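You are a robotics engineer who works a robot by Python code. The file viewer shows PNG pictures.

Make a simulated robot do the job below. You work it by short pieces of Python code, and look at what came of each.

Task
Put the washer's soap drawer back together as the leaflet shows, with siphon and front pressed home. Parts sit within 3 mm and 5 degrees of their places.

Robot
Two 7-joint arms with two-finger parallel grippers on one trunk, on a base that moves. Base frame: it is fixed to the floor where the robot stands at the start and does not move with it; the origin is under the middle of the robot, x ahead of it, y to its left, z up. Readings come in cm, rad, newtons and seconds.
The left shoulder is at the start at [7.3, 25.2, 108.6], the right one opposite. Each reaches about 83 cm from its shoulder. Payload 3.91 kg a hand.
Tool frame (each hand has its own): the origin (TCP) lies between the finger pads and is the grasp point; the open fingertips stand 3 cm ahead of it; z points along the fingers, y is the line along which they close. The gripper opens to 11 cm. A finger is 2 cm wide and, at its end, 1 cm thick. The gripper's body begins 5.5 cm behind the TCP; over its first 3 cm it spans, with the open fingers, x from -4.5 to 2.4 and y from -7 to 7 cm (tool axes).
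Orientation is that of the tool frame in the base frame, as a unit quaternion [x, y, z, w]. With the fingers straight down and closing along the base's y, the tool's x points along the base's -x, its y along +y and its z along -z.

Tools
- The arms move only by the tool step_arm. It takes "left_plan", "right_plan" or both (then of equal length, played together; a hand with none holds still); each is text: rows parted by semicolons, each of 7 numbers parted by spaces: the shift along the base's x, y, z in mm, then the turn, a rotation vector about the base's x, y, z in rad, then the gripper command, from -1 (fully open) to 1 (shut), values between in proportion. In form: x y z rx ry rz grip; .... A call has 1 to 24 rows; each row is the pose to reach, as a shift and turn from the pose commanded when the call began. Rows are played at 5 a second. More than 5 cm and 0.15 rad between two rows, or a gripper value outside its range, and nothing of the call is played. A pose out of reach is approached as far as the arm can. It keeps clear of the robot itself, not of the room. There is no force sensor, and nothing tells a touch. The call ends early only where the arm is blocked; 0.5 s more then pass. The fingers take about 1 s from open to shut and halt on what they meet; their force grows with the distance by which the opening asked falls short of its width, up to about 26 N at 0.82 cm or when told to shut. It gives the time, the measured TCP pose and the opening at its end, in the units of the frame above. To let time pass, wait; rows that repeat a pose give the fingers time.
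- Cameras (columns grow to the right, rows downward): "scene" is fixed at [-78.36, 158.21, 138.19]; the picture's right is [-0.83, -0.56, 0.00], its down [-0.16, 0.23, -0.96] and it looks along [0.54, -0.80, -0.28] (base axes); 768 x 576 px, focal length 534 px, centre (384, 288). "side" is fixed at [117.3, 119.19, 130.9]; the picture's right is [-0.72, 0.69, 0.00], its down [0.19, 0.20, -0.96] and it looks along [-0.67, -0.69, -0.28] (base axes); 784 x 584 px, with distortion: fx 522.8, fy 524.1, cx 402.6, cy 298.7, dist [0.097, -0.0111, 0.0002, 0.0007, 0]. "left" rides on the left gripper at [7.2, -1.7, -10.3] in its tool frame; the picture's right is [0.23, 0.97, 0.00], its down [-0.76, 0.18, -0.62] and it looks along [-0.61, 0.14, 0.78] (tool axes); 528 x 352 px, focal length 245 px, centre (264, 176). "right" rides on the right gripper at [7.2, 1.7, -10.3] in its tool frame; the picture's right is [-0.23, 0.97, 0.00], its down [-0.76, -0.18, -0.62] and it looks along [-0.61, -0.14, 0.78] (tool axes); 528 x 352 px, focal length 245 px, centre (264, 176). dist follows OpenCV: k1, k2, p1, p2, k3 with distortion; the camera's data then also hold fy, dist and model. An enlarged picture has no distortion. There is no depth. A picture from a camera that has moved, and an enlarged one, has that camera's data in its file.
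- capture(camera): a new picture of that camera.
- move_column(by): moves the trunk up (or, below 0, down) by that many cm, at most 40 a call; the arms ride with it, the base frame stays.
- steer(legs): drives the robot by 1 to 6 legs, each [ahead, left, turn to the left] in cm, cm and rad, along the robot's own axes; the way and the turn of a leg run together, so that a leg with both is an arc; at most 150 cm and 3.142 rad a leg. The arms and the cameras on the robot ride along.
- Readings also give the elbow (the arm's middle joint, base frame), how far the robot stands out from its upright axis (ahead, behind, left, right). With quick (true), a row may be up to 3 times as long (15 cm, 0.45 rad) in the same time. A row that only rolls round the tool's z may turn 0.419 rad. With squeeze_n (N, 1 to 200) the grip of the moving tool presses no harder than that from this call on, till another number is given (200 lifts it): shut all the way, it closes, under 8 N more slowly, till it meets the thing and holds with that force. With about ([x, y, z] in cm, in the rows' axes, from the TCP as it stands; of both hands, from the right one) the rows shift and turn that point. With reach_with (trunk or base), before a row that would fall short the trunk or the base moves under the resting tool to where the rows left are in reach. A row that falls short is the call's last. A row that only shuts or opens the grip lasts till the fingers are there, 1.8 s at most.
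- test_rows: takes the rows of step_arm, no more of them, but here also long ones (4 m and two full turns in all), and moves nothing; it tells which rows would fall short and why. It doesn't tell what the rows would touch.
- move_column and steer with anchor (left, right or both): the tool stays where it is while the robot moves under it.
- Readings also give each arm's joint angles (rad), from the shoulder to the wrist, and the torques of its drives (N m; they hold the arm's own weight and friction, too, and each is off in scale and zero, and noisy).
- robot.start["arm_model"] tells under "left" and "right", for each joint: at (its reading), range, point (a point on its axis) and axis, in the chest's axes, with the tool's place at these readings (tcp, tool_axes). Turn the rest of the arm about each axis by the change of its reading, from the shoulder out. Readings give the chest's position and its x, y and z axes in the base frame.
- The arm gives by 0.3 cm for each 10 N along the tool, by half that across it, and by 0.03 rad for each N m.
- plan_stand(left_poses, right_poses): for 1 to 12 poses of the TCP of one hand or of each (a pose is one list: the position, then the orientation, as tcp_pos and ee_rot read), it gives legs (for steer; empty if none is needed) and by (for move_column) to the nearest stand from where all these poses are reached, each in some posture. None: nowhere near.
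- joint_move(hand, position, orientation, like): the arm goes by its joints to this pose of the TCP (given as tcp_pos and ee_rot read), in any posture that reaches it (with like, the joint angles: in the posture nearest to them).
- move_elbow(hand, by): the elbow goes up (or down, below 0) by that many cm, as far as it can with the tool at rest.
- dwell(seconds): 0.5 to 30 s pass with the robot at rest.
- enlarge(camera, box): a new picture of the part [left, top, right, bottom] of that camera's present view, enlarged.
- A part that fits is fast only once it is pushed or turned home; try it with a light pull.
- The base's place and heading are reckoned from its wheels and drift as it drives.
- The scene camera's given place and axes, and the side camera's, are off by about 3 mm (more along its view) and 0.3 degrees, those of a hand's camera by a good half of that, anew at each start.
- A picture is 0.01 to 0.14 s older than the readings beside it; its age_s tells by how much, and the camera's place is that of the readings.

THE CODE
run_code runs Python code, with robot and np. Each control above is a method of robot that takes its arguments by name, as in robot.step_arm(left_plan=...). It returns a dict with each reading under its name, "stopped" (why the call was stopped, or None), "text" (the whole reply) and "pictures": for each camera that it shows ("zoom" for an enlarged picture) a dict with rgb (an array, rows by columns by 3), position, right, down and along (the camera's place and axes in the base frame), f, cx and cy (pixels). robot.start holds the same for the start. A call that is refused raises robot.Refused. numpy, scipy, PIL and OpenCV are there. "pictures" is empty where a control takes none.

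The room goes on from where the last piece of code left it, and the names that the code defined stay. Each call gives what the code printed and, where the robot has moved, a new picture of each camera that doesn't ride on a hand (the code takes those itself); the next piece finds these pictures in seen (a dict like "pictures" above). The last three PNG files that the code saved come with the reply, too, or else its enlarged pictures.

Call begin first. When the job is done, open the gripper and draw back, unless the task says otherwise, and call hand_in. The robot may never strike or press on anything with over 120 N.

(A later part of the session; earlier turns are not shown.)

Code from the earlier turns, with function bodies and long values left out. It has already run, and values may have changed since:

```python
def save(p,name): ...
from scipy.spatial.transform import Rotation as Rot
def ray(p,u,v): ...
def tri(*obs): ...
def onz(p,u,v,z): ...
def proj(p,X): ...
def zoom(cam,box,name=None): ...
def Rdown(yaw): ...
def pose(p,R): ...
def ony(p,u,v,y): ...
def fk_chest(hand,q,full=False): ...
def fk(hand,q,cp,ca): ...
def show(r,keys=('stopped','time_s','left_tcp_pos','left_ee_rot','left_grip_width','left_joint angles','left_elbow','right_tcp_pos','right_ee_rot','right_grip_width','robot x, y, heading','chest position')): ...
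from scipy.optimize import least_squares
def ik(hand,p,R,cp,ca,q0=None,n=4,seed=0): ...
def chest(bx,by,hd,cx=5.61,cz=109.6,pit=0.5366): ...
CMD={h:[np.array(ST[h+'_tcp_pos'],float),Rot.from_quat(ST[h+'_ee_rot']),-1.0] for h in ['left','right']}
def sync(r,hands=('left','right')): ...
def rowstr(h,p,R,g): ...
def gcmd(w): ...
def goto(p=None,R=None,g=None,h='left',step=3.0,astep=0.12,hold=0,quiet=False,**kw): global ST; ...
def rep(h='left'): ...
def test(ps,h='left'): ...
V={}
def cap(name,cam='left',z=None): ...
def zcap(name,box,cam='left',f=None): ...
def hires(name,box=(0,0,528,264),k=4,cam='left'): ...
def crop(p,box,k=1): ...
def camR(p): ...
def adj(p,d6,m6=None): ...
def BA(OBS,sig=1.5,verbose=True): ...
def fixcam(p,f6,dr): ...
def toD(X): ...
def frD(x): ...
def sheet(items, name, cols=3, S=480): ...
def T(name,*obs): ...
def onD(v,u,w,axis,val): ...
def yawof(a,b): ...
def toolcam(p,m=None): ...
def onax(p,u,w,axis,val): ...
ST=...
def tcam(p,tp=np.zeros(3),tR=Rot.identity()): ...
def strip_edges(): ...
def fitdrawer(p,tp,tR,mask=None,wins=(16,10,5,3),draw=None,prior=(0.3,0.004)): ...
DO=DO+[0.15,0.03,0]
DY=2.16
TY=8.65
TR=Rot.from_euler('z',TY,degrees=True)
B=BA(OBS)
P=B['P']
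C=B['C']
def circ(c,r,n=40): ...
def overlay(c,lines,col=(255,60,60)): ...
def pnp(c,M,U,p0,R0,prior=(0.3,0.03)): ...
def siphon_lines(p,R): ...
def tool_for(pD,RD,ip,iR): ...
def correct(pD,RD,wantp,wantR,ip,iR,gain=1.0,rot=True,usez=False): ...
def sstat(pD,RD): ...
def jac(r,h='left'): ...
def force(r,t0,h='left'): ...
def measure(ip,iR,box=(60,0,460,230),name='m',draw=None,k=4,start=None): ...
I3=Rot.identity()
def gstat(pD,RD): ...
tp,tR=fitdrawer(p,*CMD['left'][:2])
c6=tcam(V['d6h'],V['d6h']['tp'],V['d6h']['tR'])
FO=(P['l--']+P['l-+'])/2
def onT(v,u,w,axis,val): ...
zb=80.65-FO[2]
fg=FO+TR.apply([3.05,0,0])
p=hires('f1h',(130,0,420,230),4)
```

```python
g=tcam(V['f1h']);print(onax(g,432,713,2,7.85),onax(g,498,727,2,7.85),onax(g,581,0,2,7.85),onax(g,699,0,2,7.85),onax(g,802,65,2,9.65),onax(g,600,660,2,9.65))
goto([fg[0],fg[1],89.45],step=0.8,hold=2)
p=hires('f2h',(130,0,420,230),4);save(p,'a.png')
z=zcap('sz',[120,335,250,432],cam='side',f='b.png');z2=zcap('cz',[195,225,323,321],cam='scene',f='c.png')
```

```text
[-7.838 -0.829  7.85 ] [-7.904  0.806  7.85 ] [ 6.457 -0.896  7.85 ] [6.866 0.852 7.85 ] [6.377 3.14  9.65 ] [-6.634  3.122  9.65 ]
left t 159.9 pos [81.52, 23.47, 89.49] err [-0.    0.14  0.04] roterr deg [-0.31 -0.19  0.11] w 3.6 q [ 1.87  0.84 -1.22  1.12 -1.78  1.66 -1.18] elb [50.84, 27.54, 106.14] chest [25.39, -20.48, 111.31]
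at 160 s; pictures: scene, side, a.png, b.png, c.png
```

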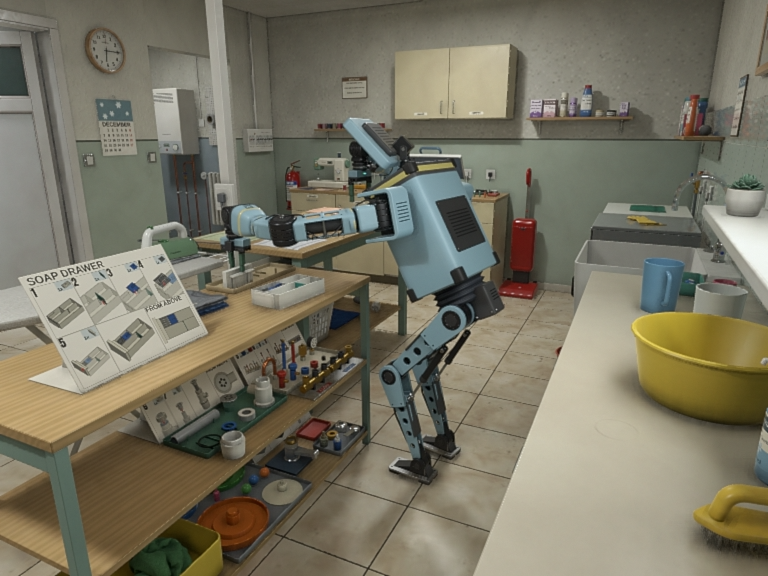

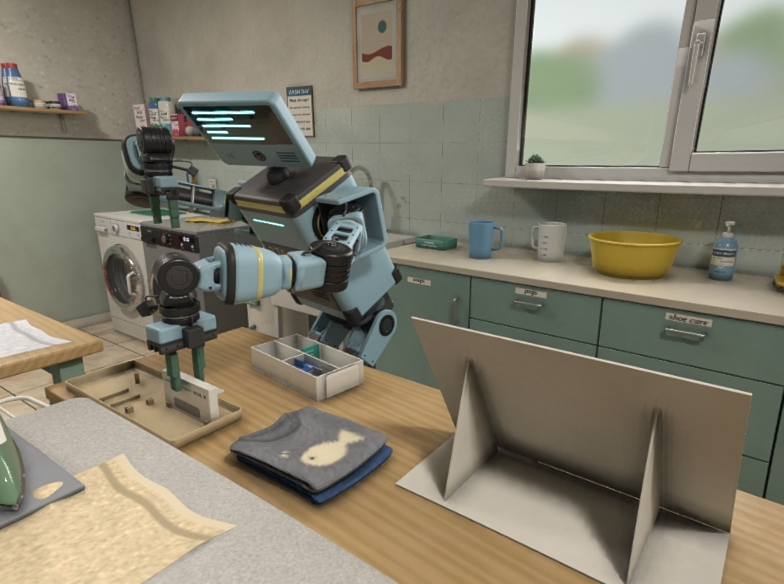

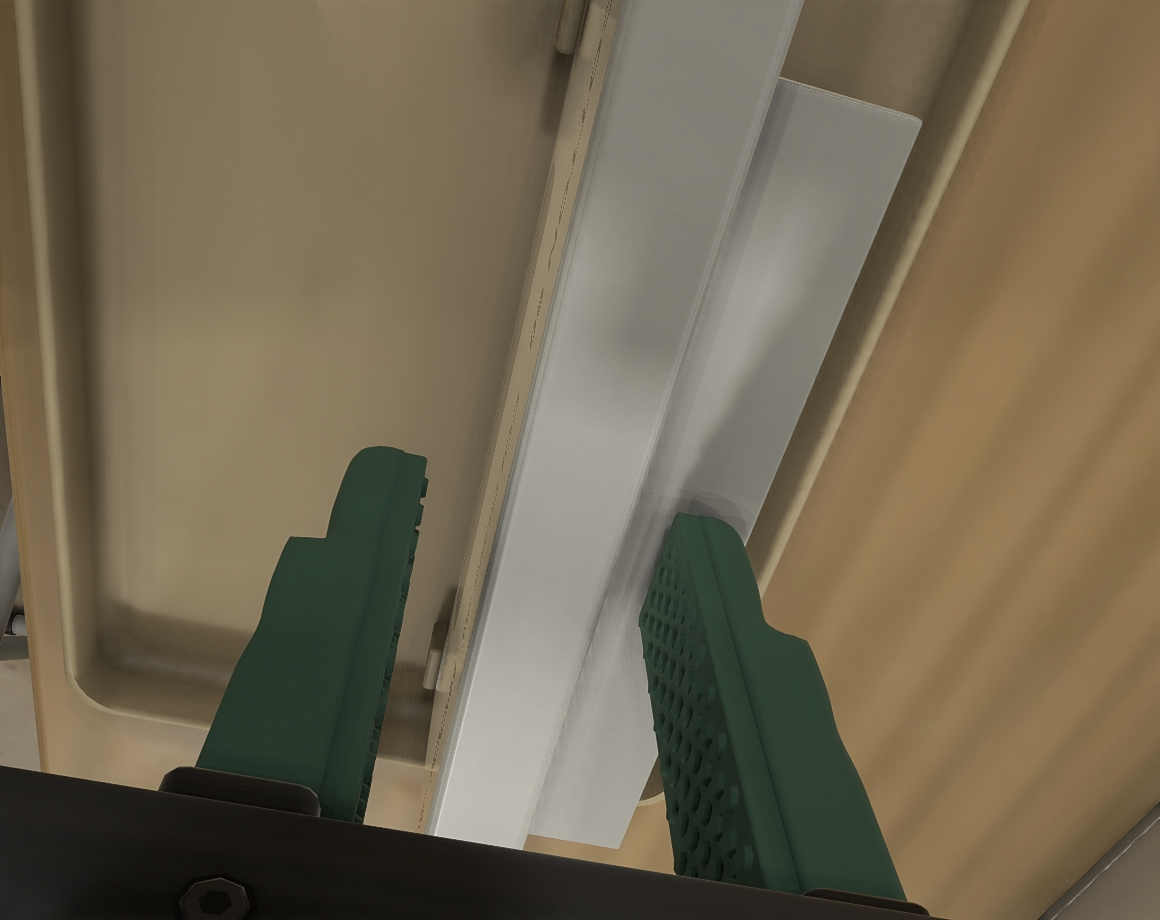

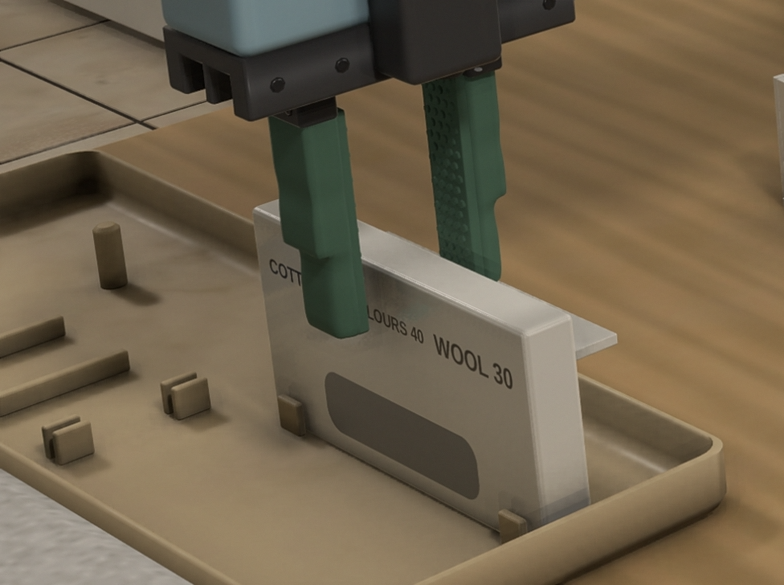

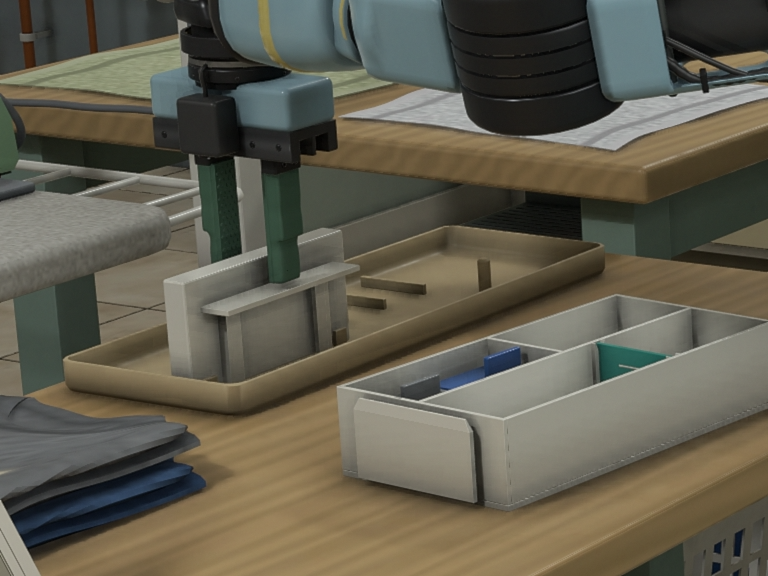

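```python
g=tcam(V['f2h']);e=[onax(g,*u,2,1.32) for u in [(619,0),(804,0),(431,833),(524,848)]];print(e,onax(g,922,122,2,3.1),onax(g,618,849,2,3.1))
dy=np.mean([x[1] for x in e])+0.07;print(dy)
goto(CMD['left'][0]+CMD['left'][1].apply([0,dy,0.08]),hold=1)
goto(g=1.0,hold=5)
goto(CMD['left'][0]+[0,0,2],step=0.4)
goto(CMD['left'][0]+[0,0,7],step=1.2,hold=2)
p=hires('f3h',(130,0,420,230),4);save(p,'a.png')
z=zcap('sz',[120,300,250,397],cam='side',f='b.png');z2=zcap('cz',[185,205,313,301],cam='scene',f='c.png')
```

```text
[array([ 6.781, -0.836,  1.32 ]), array([7.193, 0.927, 1.32 ]), array([-5.122, -0.74 ,  1.32 ]), array([-5.121,  0.895,  1.32 ])] [6.411 3.18  3.1  ] [-6.569  3.133  3.1  ]
0.1314804978705505
left t 160.5 pos [81.37, 23.41, 89.44] err [-0.02  0.1   0.07] roterr deg [-0.22 -0.26  0.11] w 3.6 q [ 1.86  0.85 -1.22  1.13 -1.78  1.66 -1.18] elb [50.46, 27.89, 106.17] chest [25.38, -20.46, 111.31]
left t 162.0 pos [81.39, 23.39, 89.43] err [-0.    0.08  0.06] roterr deg [-0.22 -0.26  0.11] w 1.68 q [ 1.86  0.85 -1.22  1.13 -1.78  1.66 -1.18] elb [51.08, 28.03, 106.31] chest [25.39, -20.47, 111.31]
left t 163.5 pos [81.35, 23.41, 91.33] err [-0.04  0.1  -0.04] roterr deg [-0.21 -0.42  0.27] w 1.68 q [ 1.89  0.85 -1.22  1.13 -1.77  1.7  -1.17] elb [50.81, 27.79, 106.83] chest [25.39, -20.47, 111.31]
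left t 165.1 pos [81.35, 23.29, 98.35] err [-0.04 -0.02 -0.02] roterr deg [-0.3  -0.35  0.11] w 1.68 q [ 2.02  0.83 -1.19  1.1  -1.76  1.83 -1.18] elb [51.58, 27.74, 109.98] chest [25.4, -20.47, 111.31]
at 165 s; pictures: scene, side, a.png, b.png, c.png
```

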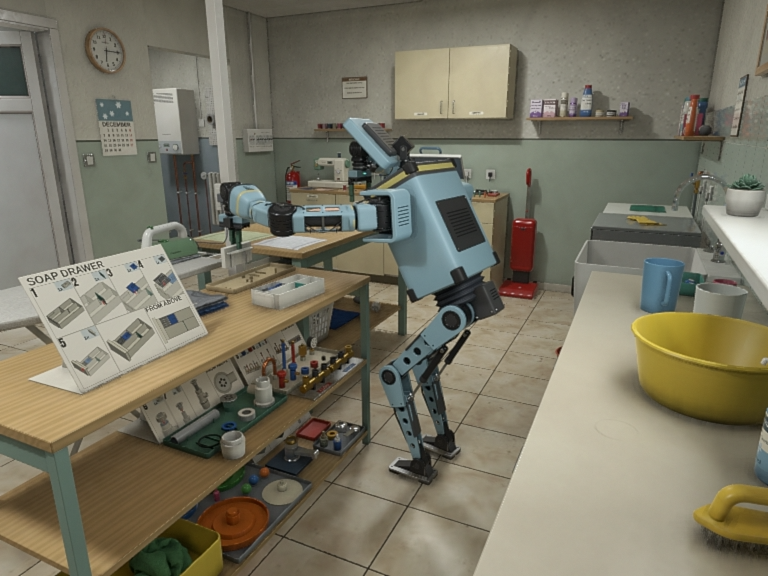

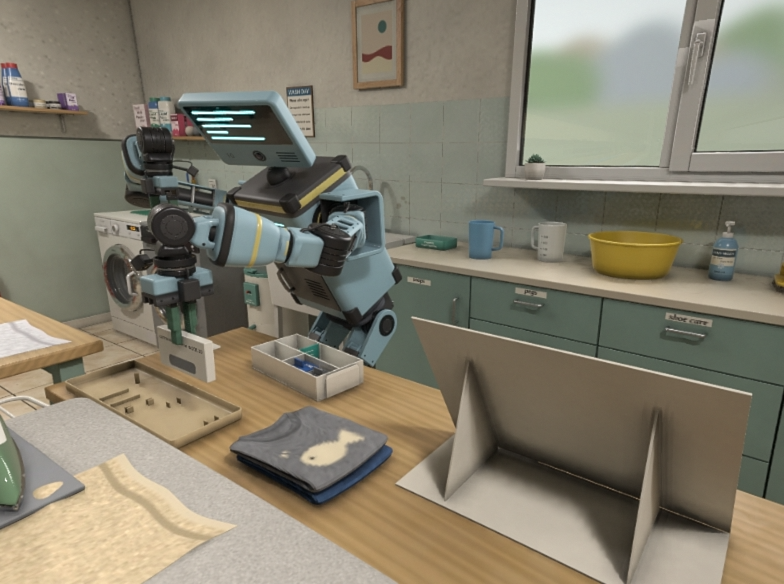

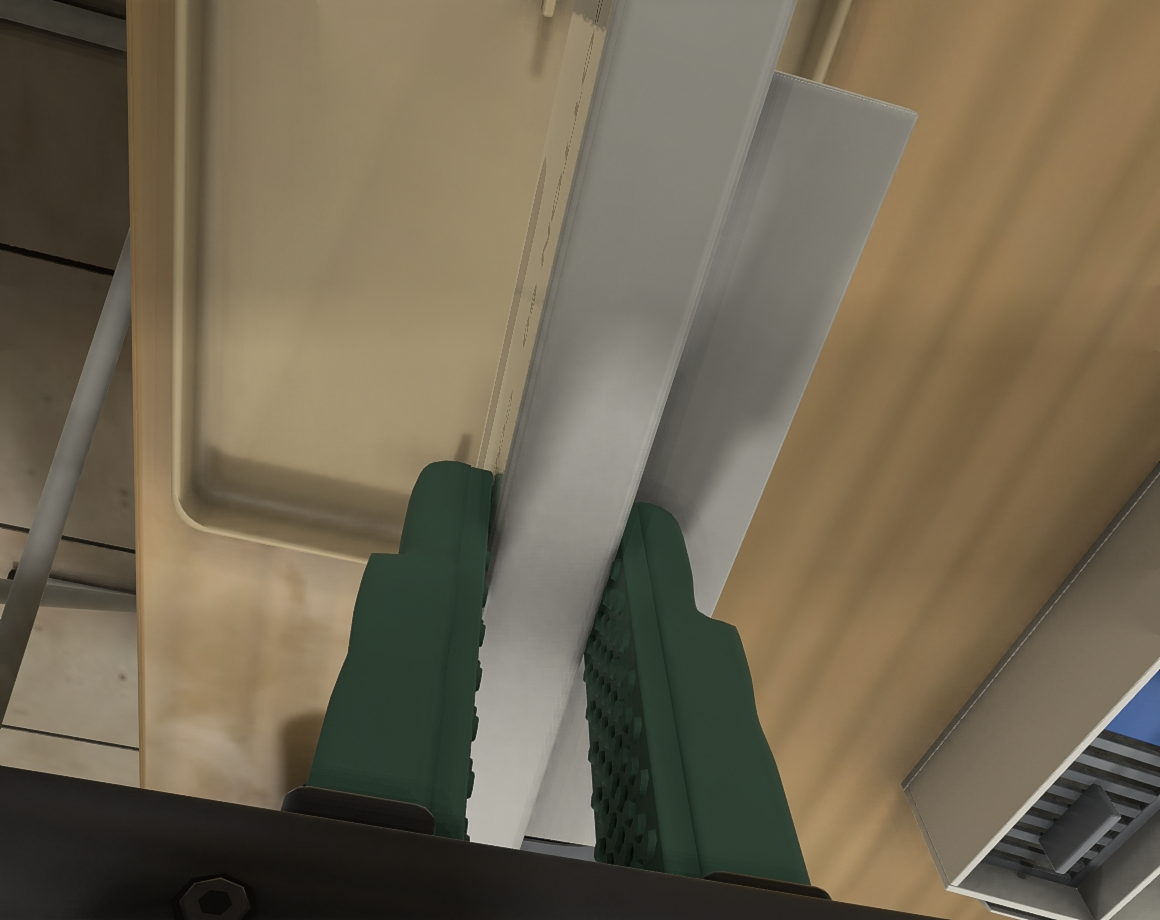

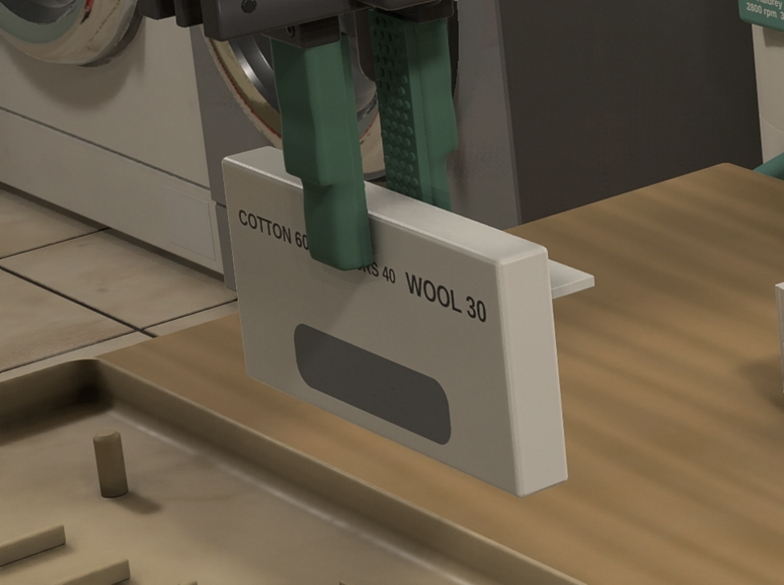

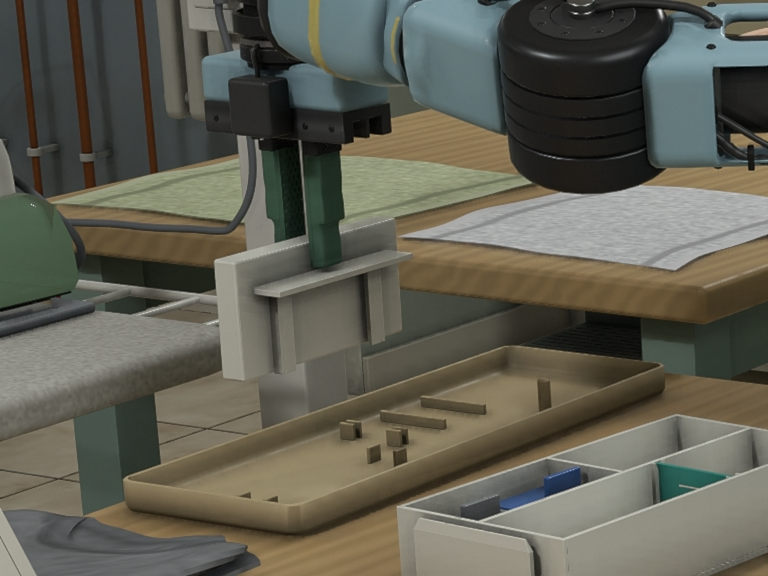

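```python
def front_lines():
    def box(x0,x1,y0,y1,z0,z1):
        L=[np.array([(x0,y0,z),(x1,y0,z),(x1,y1,z),(x0,y1,z),(x0,y0,z)]) for z in(z0,z1)]
        return L+[np.array([(x,y,z0),(x,y,z1)]) for x in(x0,x1) for y in(y0,y1)]
    return box(-7.85,7.85,0,1.8,0,7.55)+box(-6.5,6.5,-2.2,0,5.4,5.7)+box(3.7,5,-0.75,0,0,5.4)+box(-5,-3.7,-0.75,0,0,5.4)
def linedist(c,a,b,u):
    A,Bp=proj(c,np.array([a,b]));d=(Bp-A)/np.linalg.norm(Bp-A);return (np.array(u)-A)@np.array([-d[1],d[0]])
g=tcam(V['f3h'])
R0=Rdown(180).inv();p0=np.array([0,0.83,8.75])
LN=[((6.5,-2.2,5.7),(-6.5,-2.2,5.7),[(917,115),(712,617)]),((6.5,0,5.7),(6.5,-2.2,5.7),[(776,73),(917,115)]),((-6.5,0,5.7),(-6.5,-2.2,5.7),[(526,838),(594,846)]),
    ((6.5,0.025,7.55),(-6.5,0.025,7.55),[(799,0),(520,848),(636,502)]),((6.5,1.79,0),(-6.5,1.79,0),[(574,14),(476,466)]),((6.5,1.8,7.45),(-6.5,1.8,7.45),[(614,0),(498,476)])]
def f(x):
    R=Rot.from_rotvec(x[3:])*R0;p=p0+x[:3]
    return np.r_[[linedist(g,R.apply(a)+p,R.apply(b)+p,u)/1.5 for a,b,us in LN for u in us],x[:3]/.3,x[3:]/0.008]
s=least_squares(f,np.zeros(6),x_scale=[.1,.1,.1,.01,.01,.01]);print((s.fun*1.5).round(1),s.x[:3],np.degrees(s.x[3:]))
fp=p0+s.x[:3];fR=Rot.from_rotvec(s.x[3:])*R0
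save(overlay(g,[fR.apply(l)+fp for l in front_lines()]),'a.png')
DO=DO+[0,0.2,0]
tp_,tR_=tool_for([0,13.27,0.8],I3,fp,fR);print(tp_)
goto([68,30,99],Rdown(140),quiet=True,step=2)
goto([tp_[0],tp_[1],98.5],tR_,quiet=True,step=2)
goto(tp_,tR_,step=1.0,hold=3)
pD,RD=measure(fp,fR,box=(130,0,528,230),draw='b.png');gstat(pD,RD)
```

```text
[ 0.8 -2.  -0.2  0.2  1.6 -1.7  1.3  0.6 -1.1 -0.1  0.4 -2.4  2.4 -0.3  0.  -0.1  0.4 -1.1  1.1] [-0.054  0.006 -0.025] [ 0.133 -0.35   0.332]
[54.394 37.042 95.214]
left t 170.6 pos [54.47, 37.02, 95.18] err [ 0.08 -0.02 -0.03] roterr deg [ 0.01 -0.11 -0.2 ] w 1.68 q [ 1.75  1.78 -1.17  1.89 -1.48  1.6   0.16] elb [23.34, 37.83, 112.96] chest [25.33, -20.41, 111.15]
fit n 490 inl 448 med 0.33 dpos [ 0.141 -0.028  0.114] drot [ 0.11 -0.09 -0.39]
grid [ 0.15 13.25  0.88] rot [ 0.1  -0.1  -0.39]
at 171 s; pictures: scene, side, a.png, b.png
```

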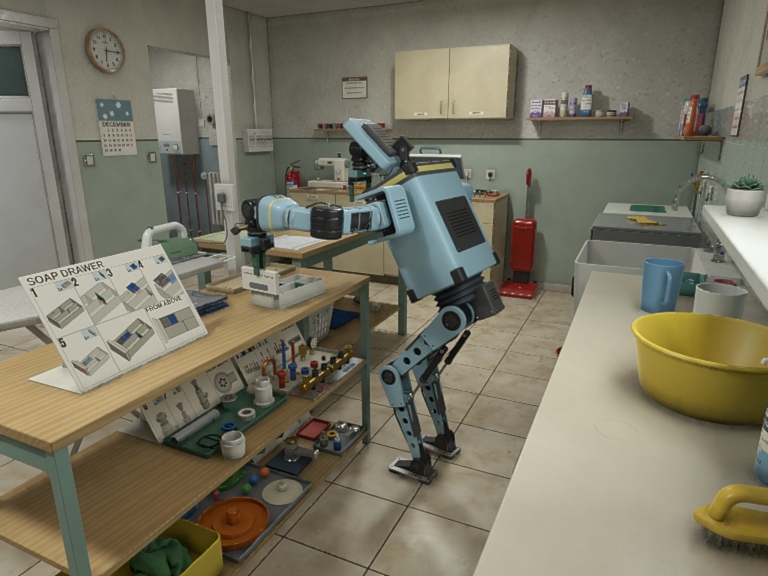

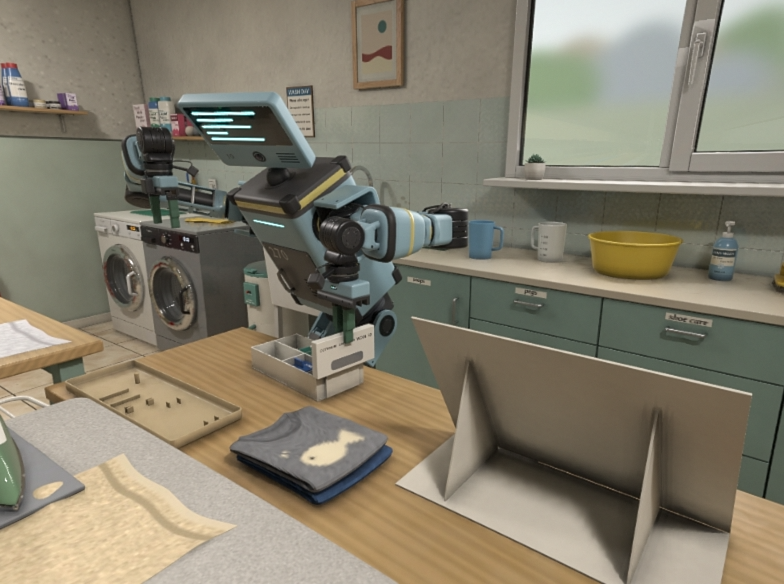

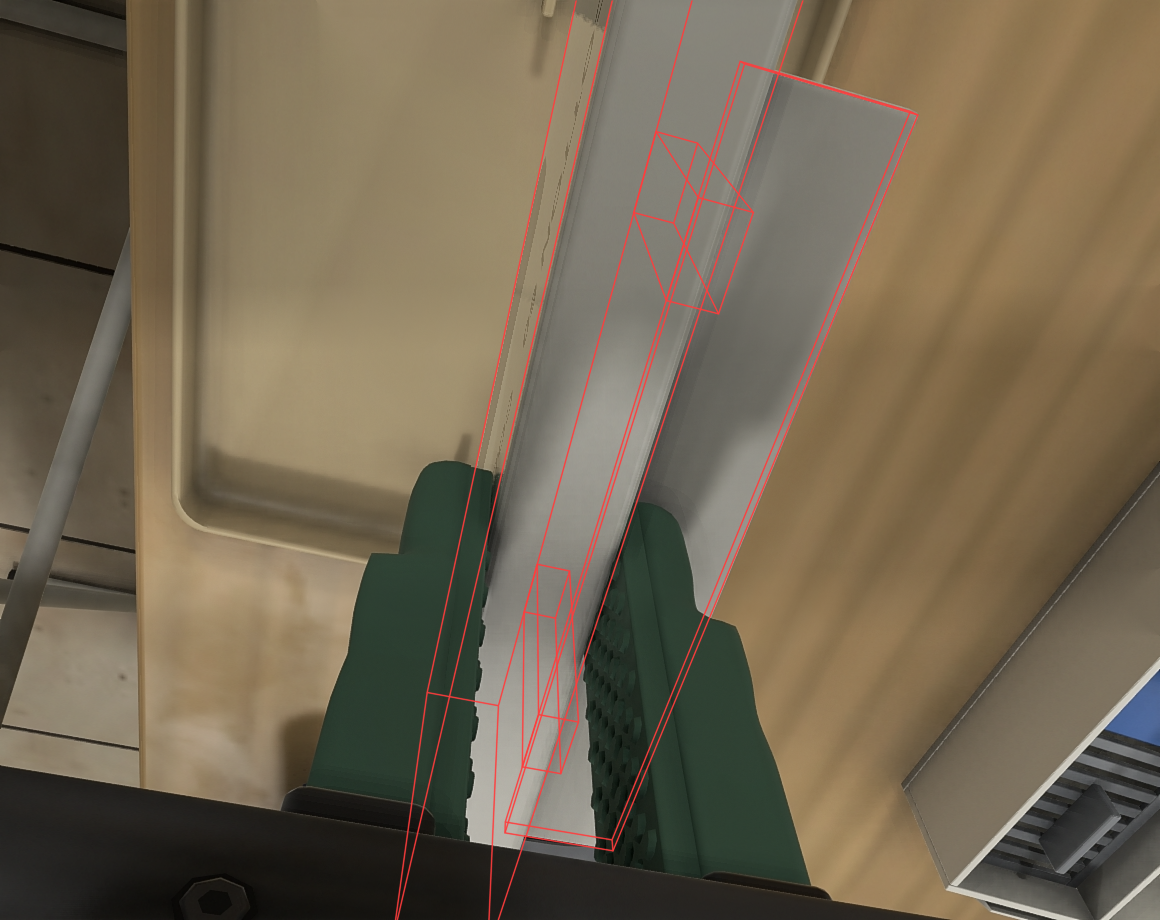

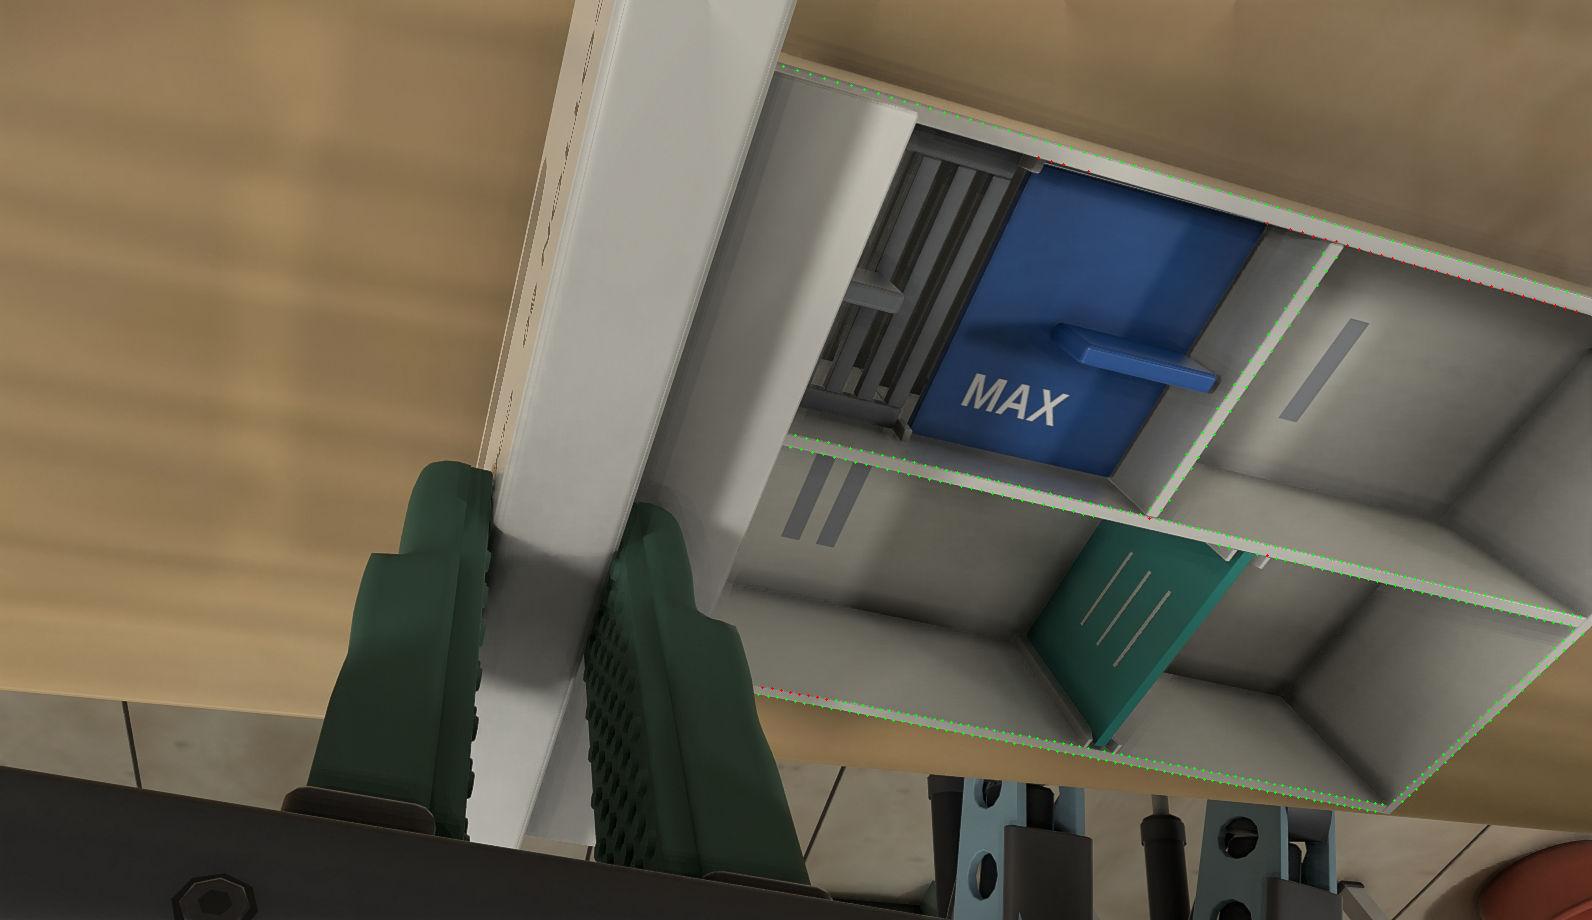

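```python
a,b=correct(pD,RD,[0,13.27,0],I3,fp,fR,gain=0.8)
goto(a+[0,0,-0.55],b,step=0.2,hold=2,quiet=True)
pD,RD=measure(fp,fR,box=(130,0,528,230));gstat(pD,RD)
def drawer_lines():
    L=[np.array([(-6.5,-12.5,0),(6.5,-12.5,0),(6.5,12.5,0),(-6.5,12.5,0),(-6.5,-12.5,0)]),np.array([(6.5,-12.5,-5.4),(6.5,12.5,-5.4),(-6.5,12.5,-5.4),(-6.5,-12.5,-5.4)])]
    L+=[np.array([(x,y,0),(x,y,-5.4)]) for x in(-6.5,6.5) for y in(-12.5,12.5)]
    L+=[np.array([(4.53,13.2,-5.1),(4.53,13.2,-1),(4.13,13.09,-0.23),(-4.13,13.09,-0.23),(-4.53,13.2,-1),(-4.53,13.2,-5.1),(4.53,13.2,-5.1)])]
    return [frD(l) for l in L]
def fixview(cam,box):
    z=zcap('fz',box,cam=cam);z['cam']=cam;return fixcam(z,B['fx'][cam],B['dr'])
def check(pD,RD):
    fl=[frD(RD.apply(l)+pD) for l in front_lines()[:6]]
    s=fixview('side',[250,305,380,402]);c=fixview('scene',[220,240,348,336])
    save(overlay(overlay(crop(s,(200,80,784,584),2.2),drawer_lines(),(0,255,255)),fl),'a.png')
    save(overlay(overlay(crop(c,(100,120,500,450),3),drawer_lines(),(0,255,255)),fl),'b.png')
check(pD,RD)
```

```text
fit n 489 inl 443 med 0.35 dpos [0.103 0.025 0.004] drot [ 0.18 -0.15 -0.17]
grid [ 0.01 13.33  0.34] rot [ 0.09 -0.08  0.14]
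at 172 s; pictures: scene, side, a.png, b.png
```

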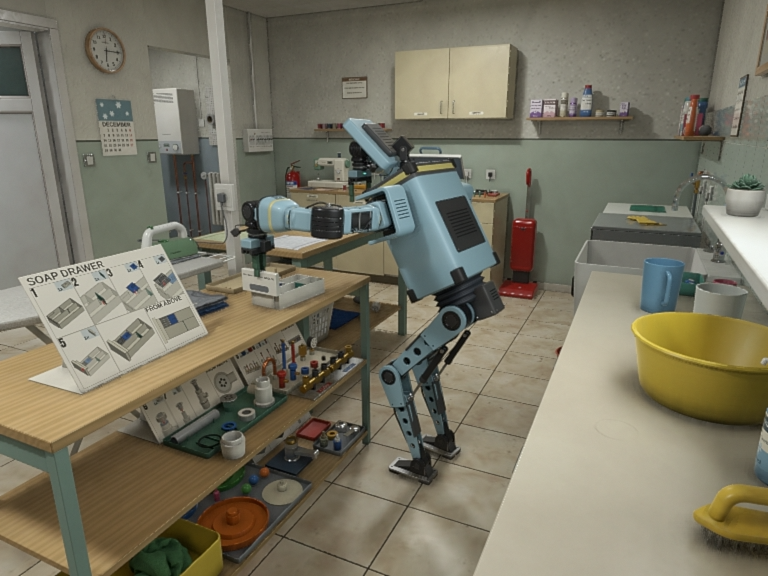

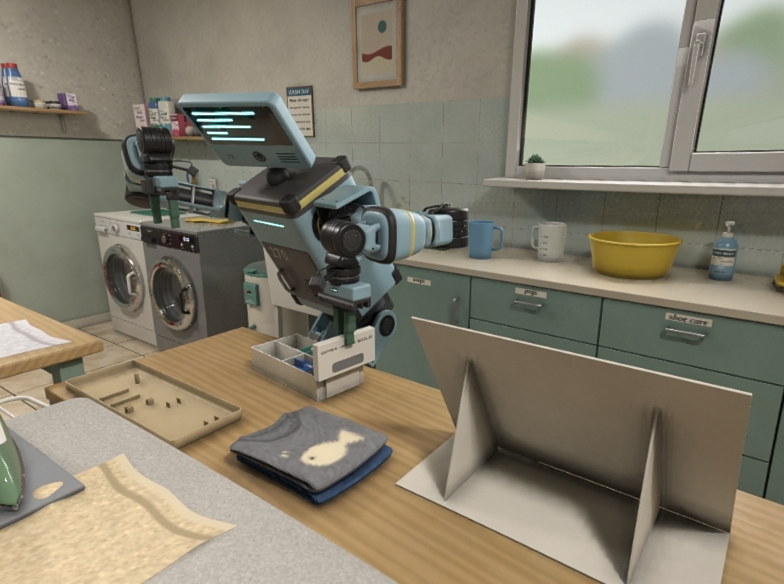

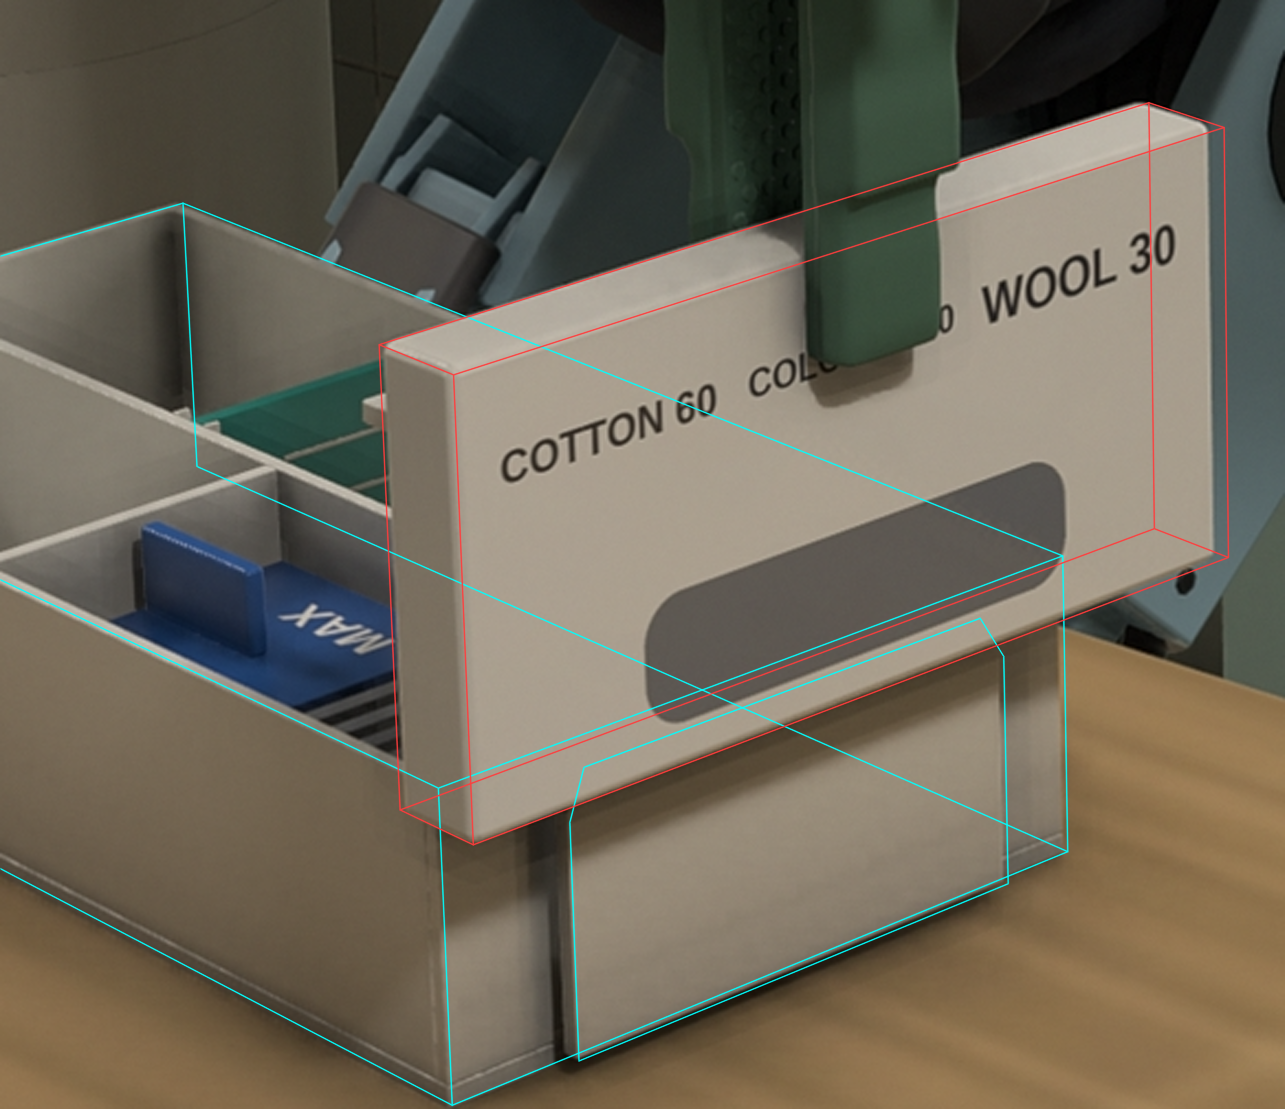

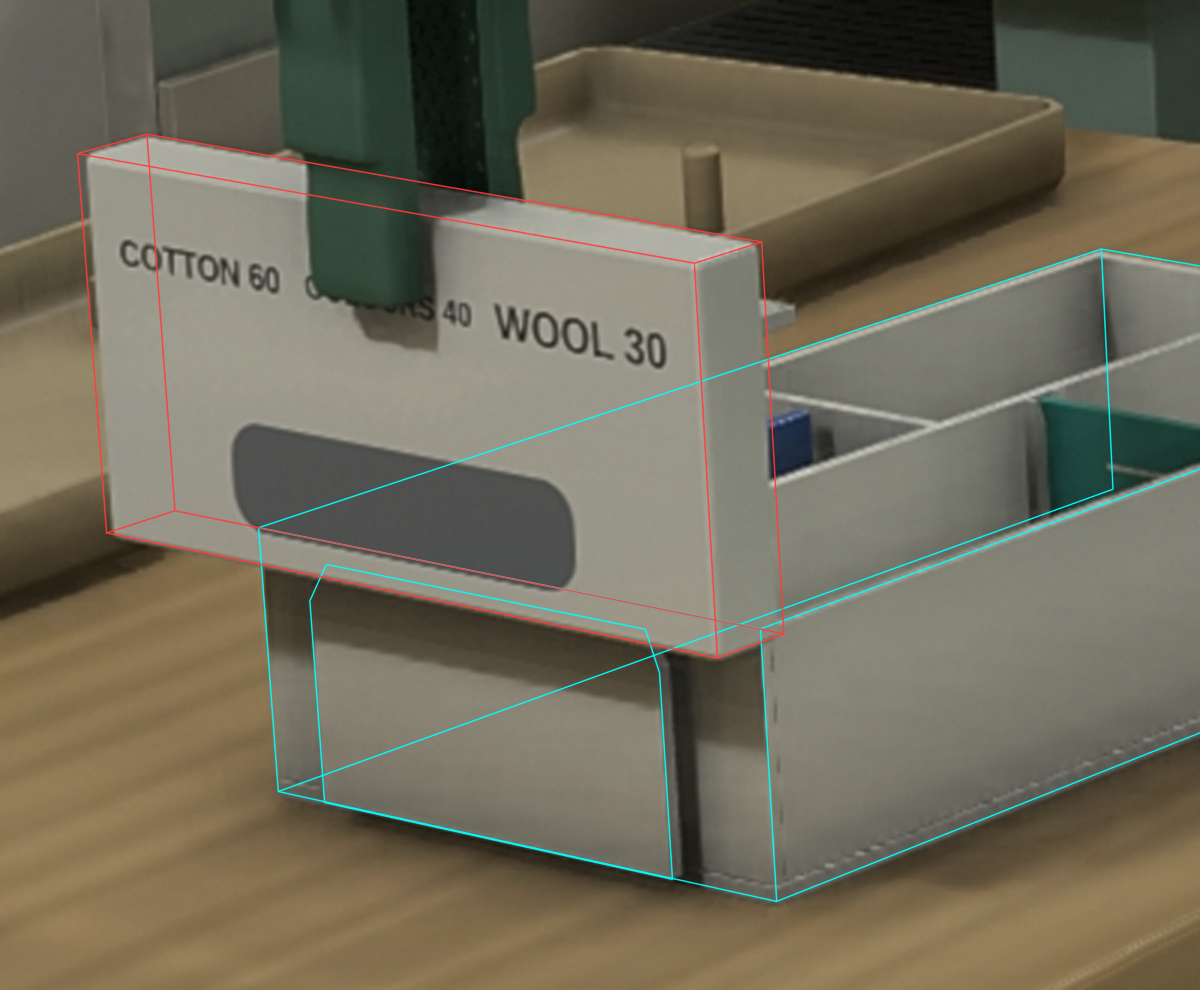

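```python
T0=np.array(ST['left_joint torques'])
goto(CMD['left'][0]+[0,-0.03,0],quiet=True)
for i in range(7):
    goto(CMD['left'][0]+[0,0,-0.25],step=0.1,hold=2,quiet=True)
    F=force(ST,T0);print('cmd z',CMD['left'][0][2].round(2),'meas',ST['left_tcp_pos'],'F',F)
    if F[2]<-4:break
pD,RD=measure(fp,fR,box=(130,0,528,230));gstat(pD,RD)
check(pD,RD)
```

```text
cmd z 94.41 meas [54.23, 37.05, 94.48] F [ 0.7  0.9 -1.1]
cmd z 94.16 meas [54.29, 37.07, 94.2] F [ 1.2  0.7 -0.2]
cmd z 93.91 meas [54.32, 37.08, 93.9] F [-0.2  0.9  0.6]
cmd z 93.66 meas [54.33, 36.95, 93.74] F [-0.9  0.8  0.7]
cmd z 93.41 meas [54.26, 36.98, 93.35] F [ 0.1  1.2 -0.4]
cmd z 93.16 meas [54.26, 36.93, 93.17] F [-0.9 -0.3  0.8]
cmd z 92.91 meas [54.23, 37.09, 92.94] F [ 0.1  0.4 -0.2]
fit n 417 inl 346 med 0.46 dpos [-0.01   0.27  -0.089] drot [-0.35 -0.48  0.03]
grid [-0.05 13.47 -1.56] rot [-0.45 -0.39  0.34]
at 180 s; pictures: scene, side, a.png, b.png
```

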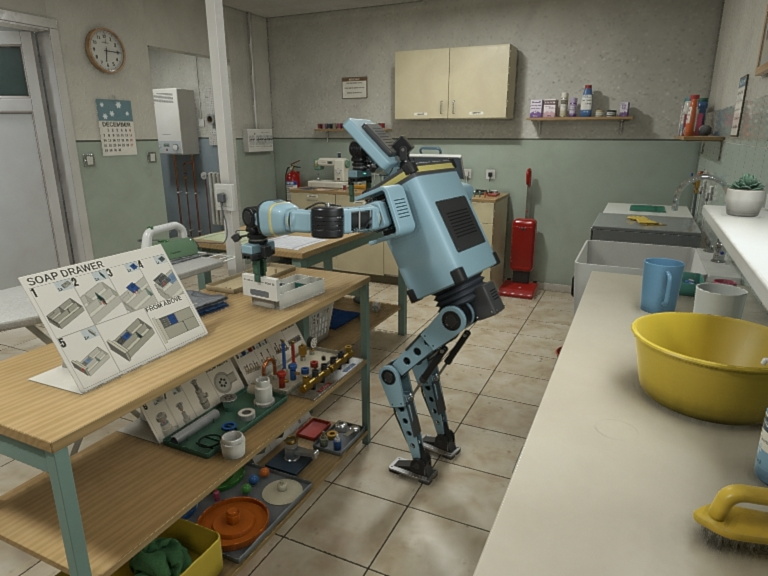

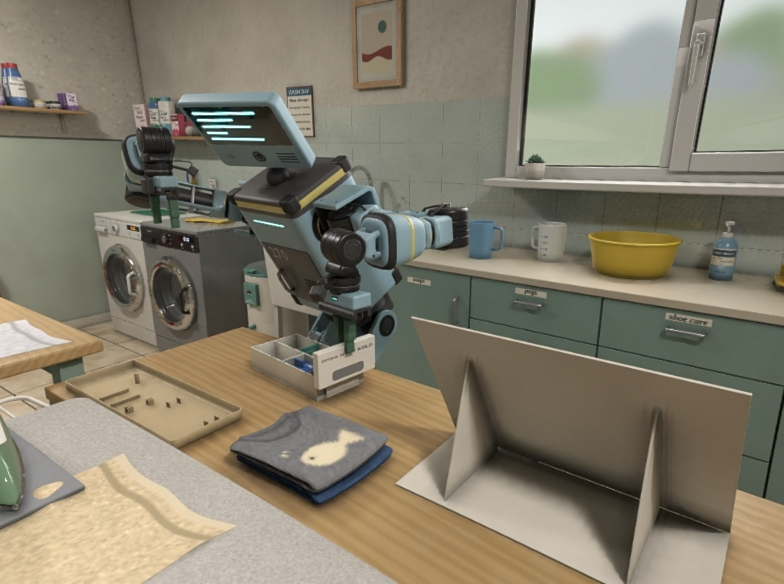

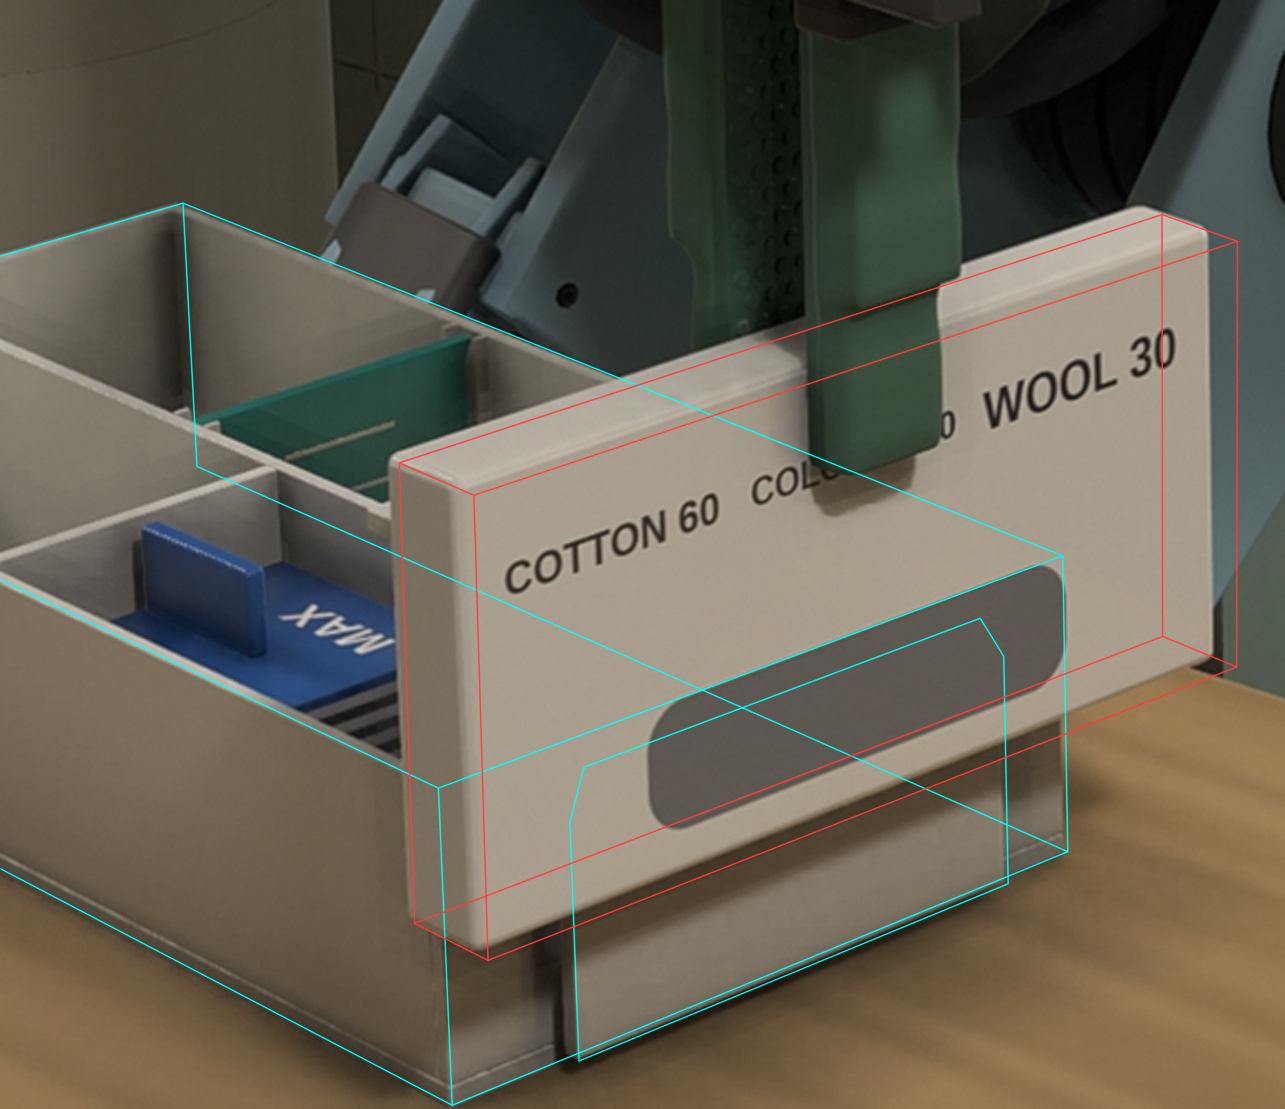

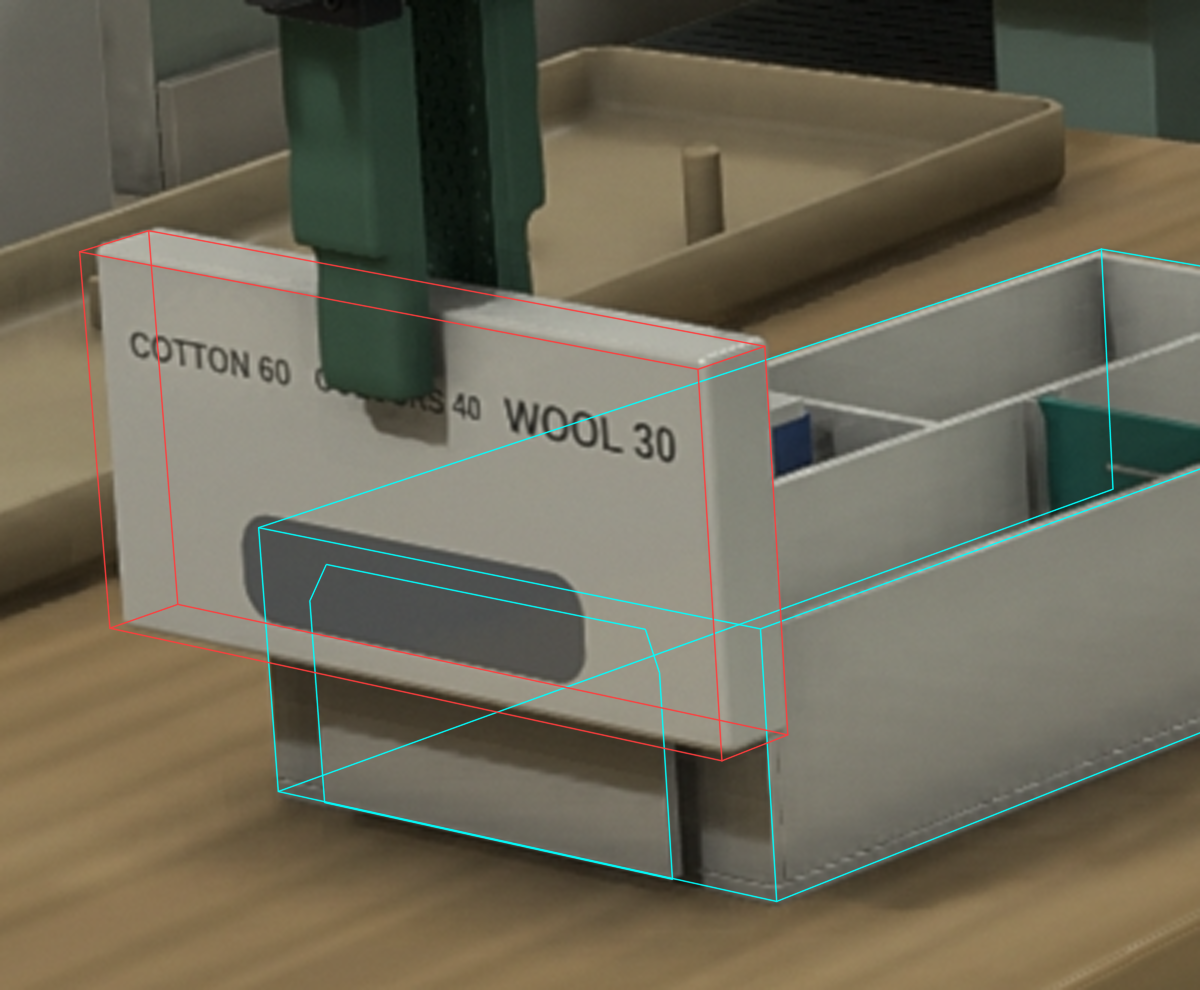

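```python
for i in range(7):
    goto(CMD['left'][0]+[0,0,-0.5],step=0.15,hold=2,quiet=True)
    F=force(ST,T0);print('cmd z',CMD['left'][0][2].round(2),'meas',ST['left_tcp_pos'],'F',F)
    if F[2]<-5:break
pD,RD=measure(fp,fR,box=(130,0,528,230),draw='c.png',start=CMD['left'][0]+[0.08,0,0]);gstat(pD,RD)
check(pD,RD)
```

```text
cmd z 92.41 meas [54.35, 36.98, 92.53] F [ 0.4  1.  -0.8]
cmd z 91.91 meas [54.16, 36.95, 92.01] F [ 3.  -0.9 -1.3]
cmd z 91.41 meas [54.22, 37.02, 91.43] F [ 1.7 -0.4 -1.1]
cmd z 90.91 meas [54.21, 36.99, 90.96] F [ 2.7 -0.3 -2.6]
cmd z 90.41 meas [54.22, 37.02, 90.54] F [ 2.3 -0.6 -0.6]
cmd z 89.91 meas [54.24, 36.99, 89.98] F [ 1.3 -0.2 -0.5]
cmd z 89.41 meas [54.24, 37.02, 89.53] F [ 0.6 -0.3 -1.3]
fit n 274 inl 238 med 0.45 dpos [0.004 0.048 0.037] drot [-0.06 -0.26 -0.18]
grid [ 0.   13.29 -4.96] rot [-0.15 -0.18  0.13]
at 189 s; pictures: scene, side, c.png, a.png, b.png
```

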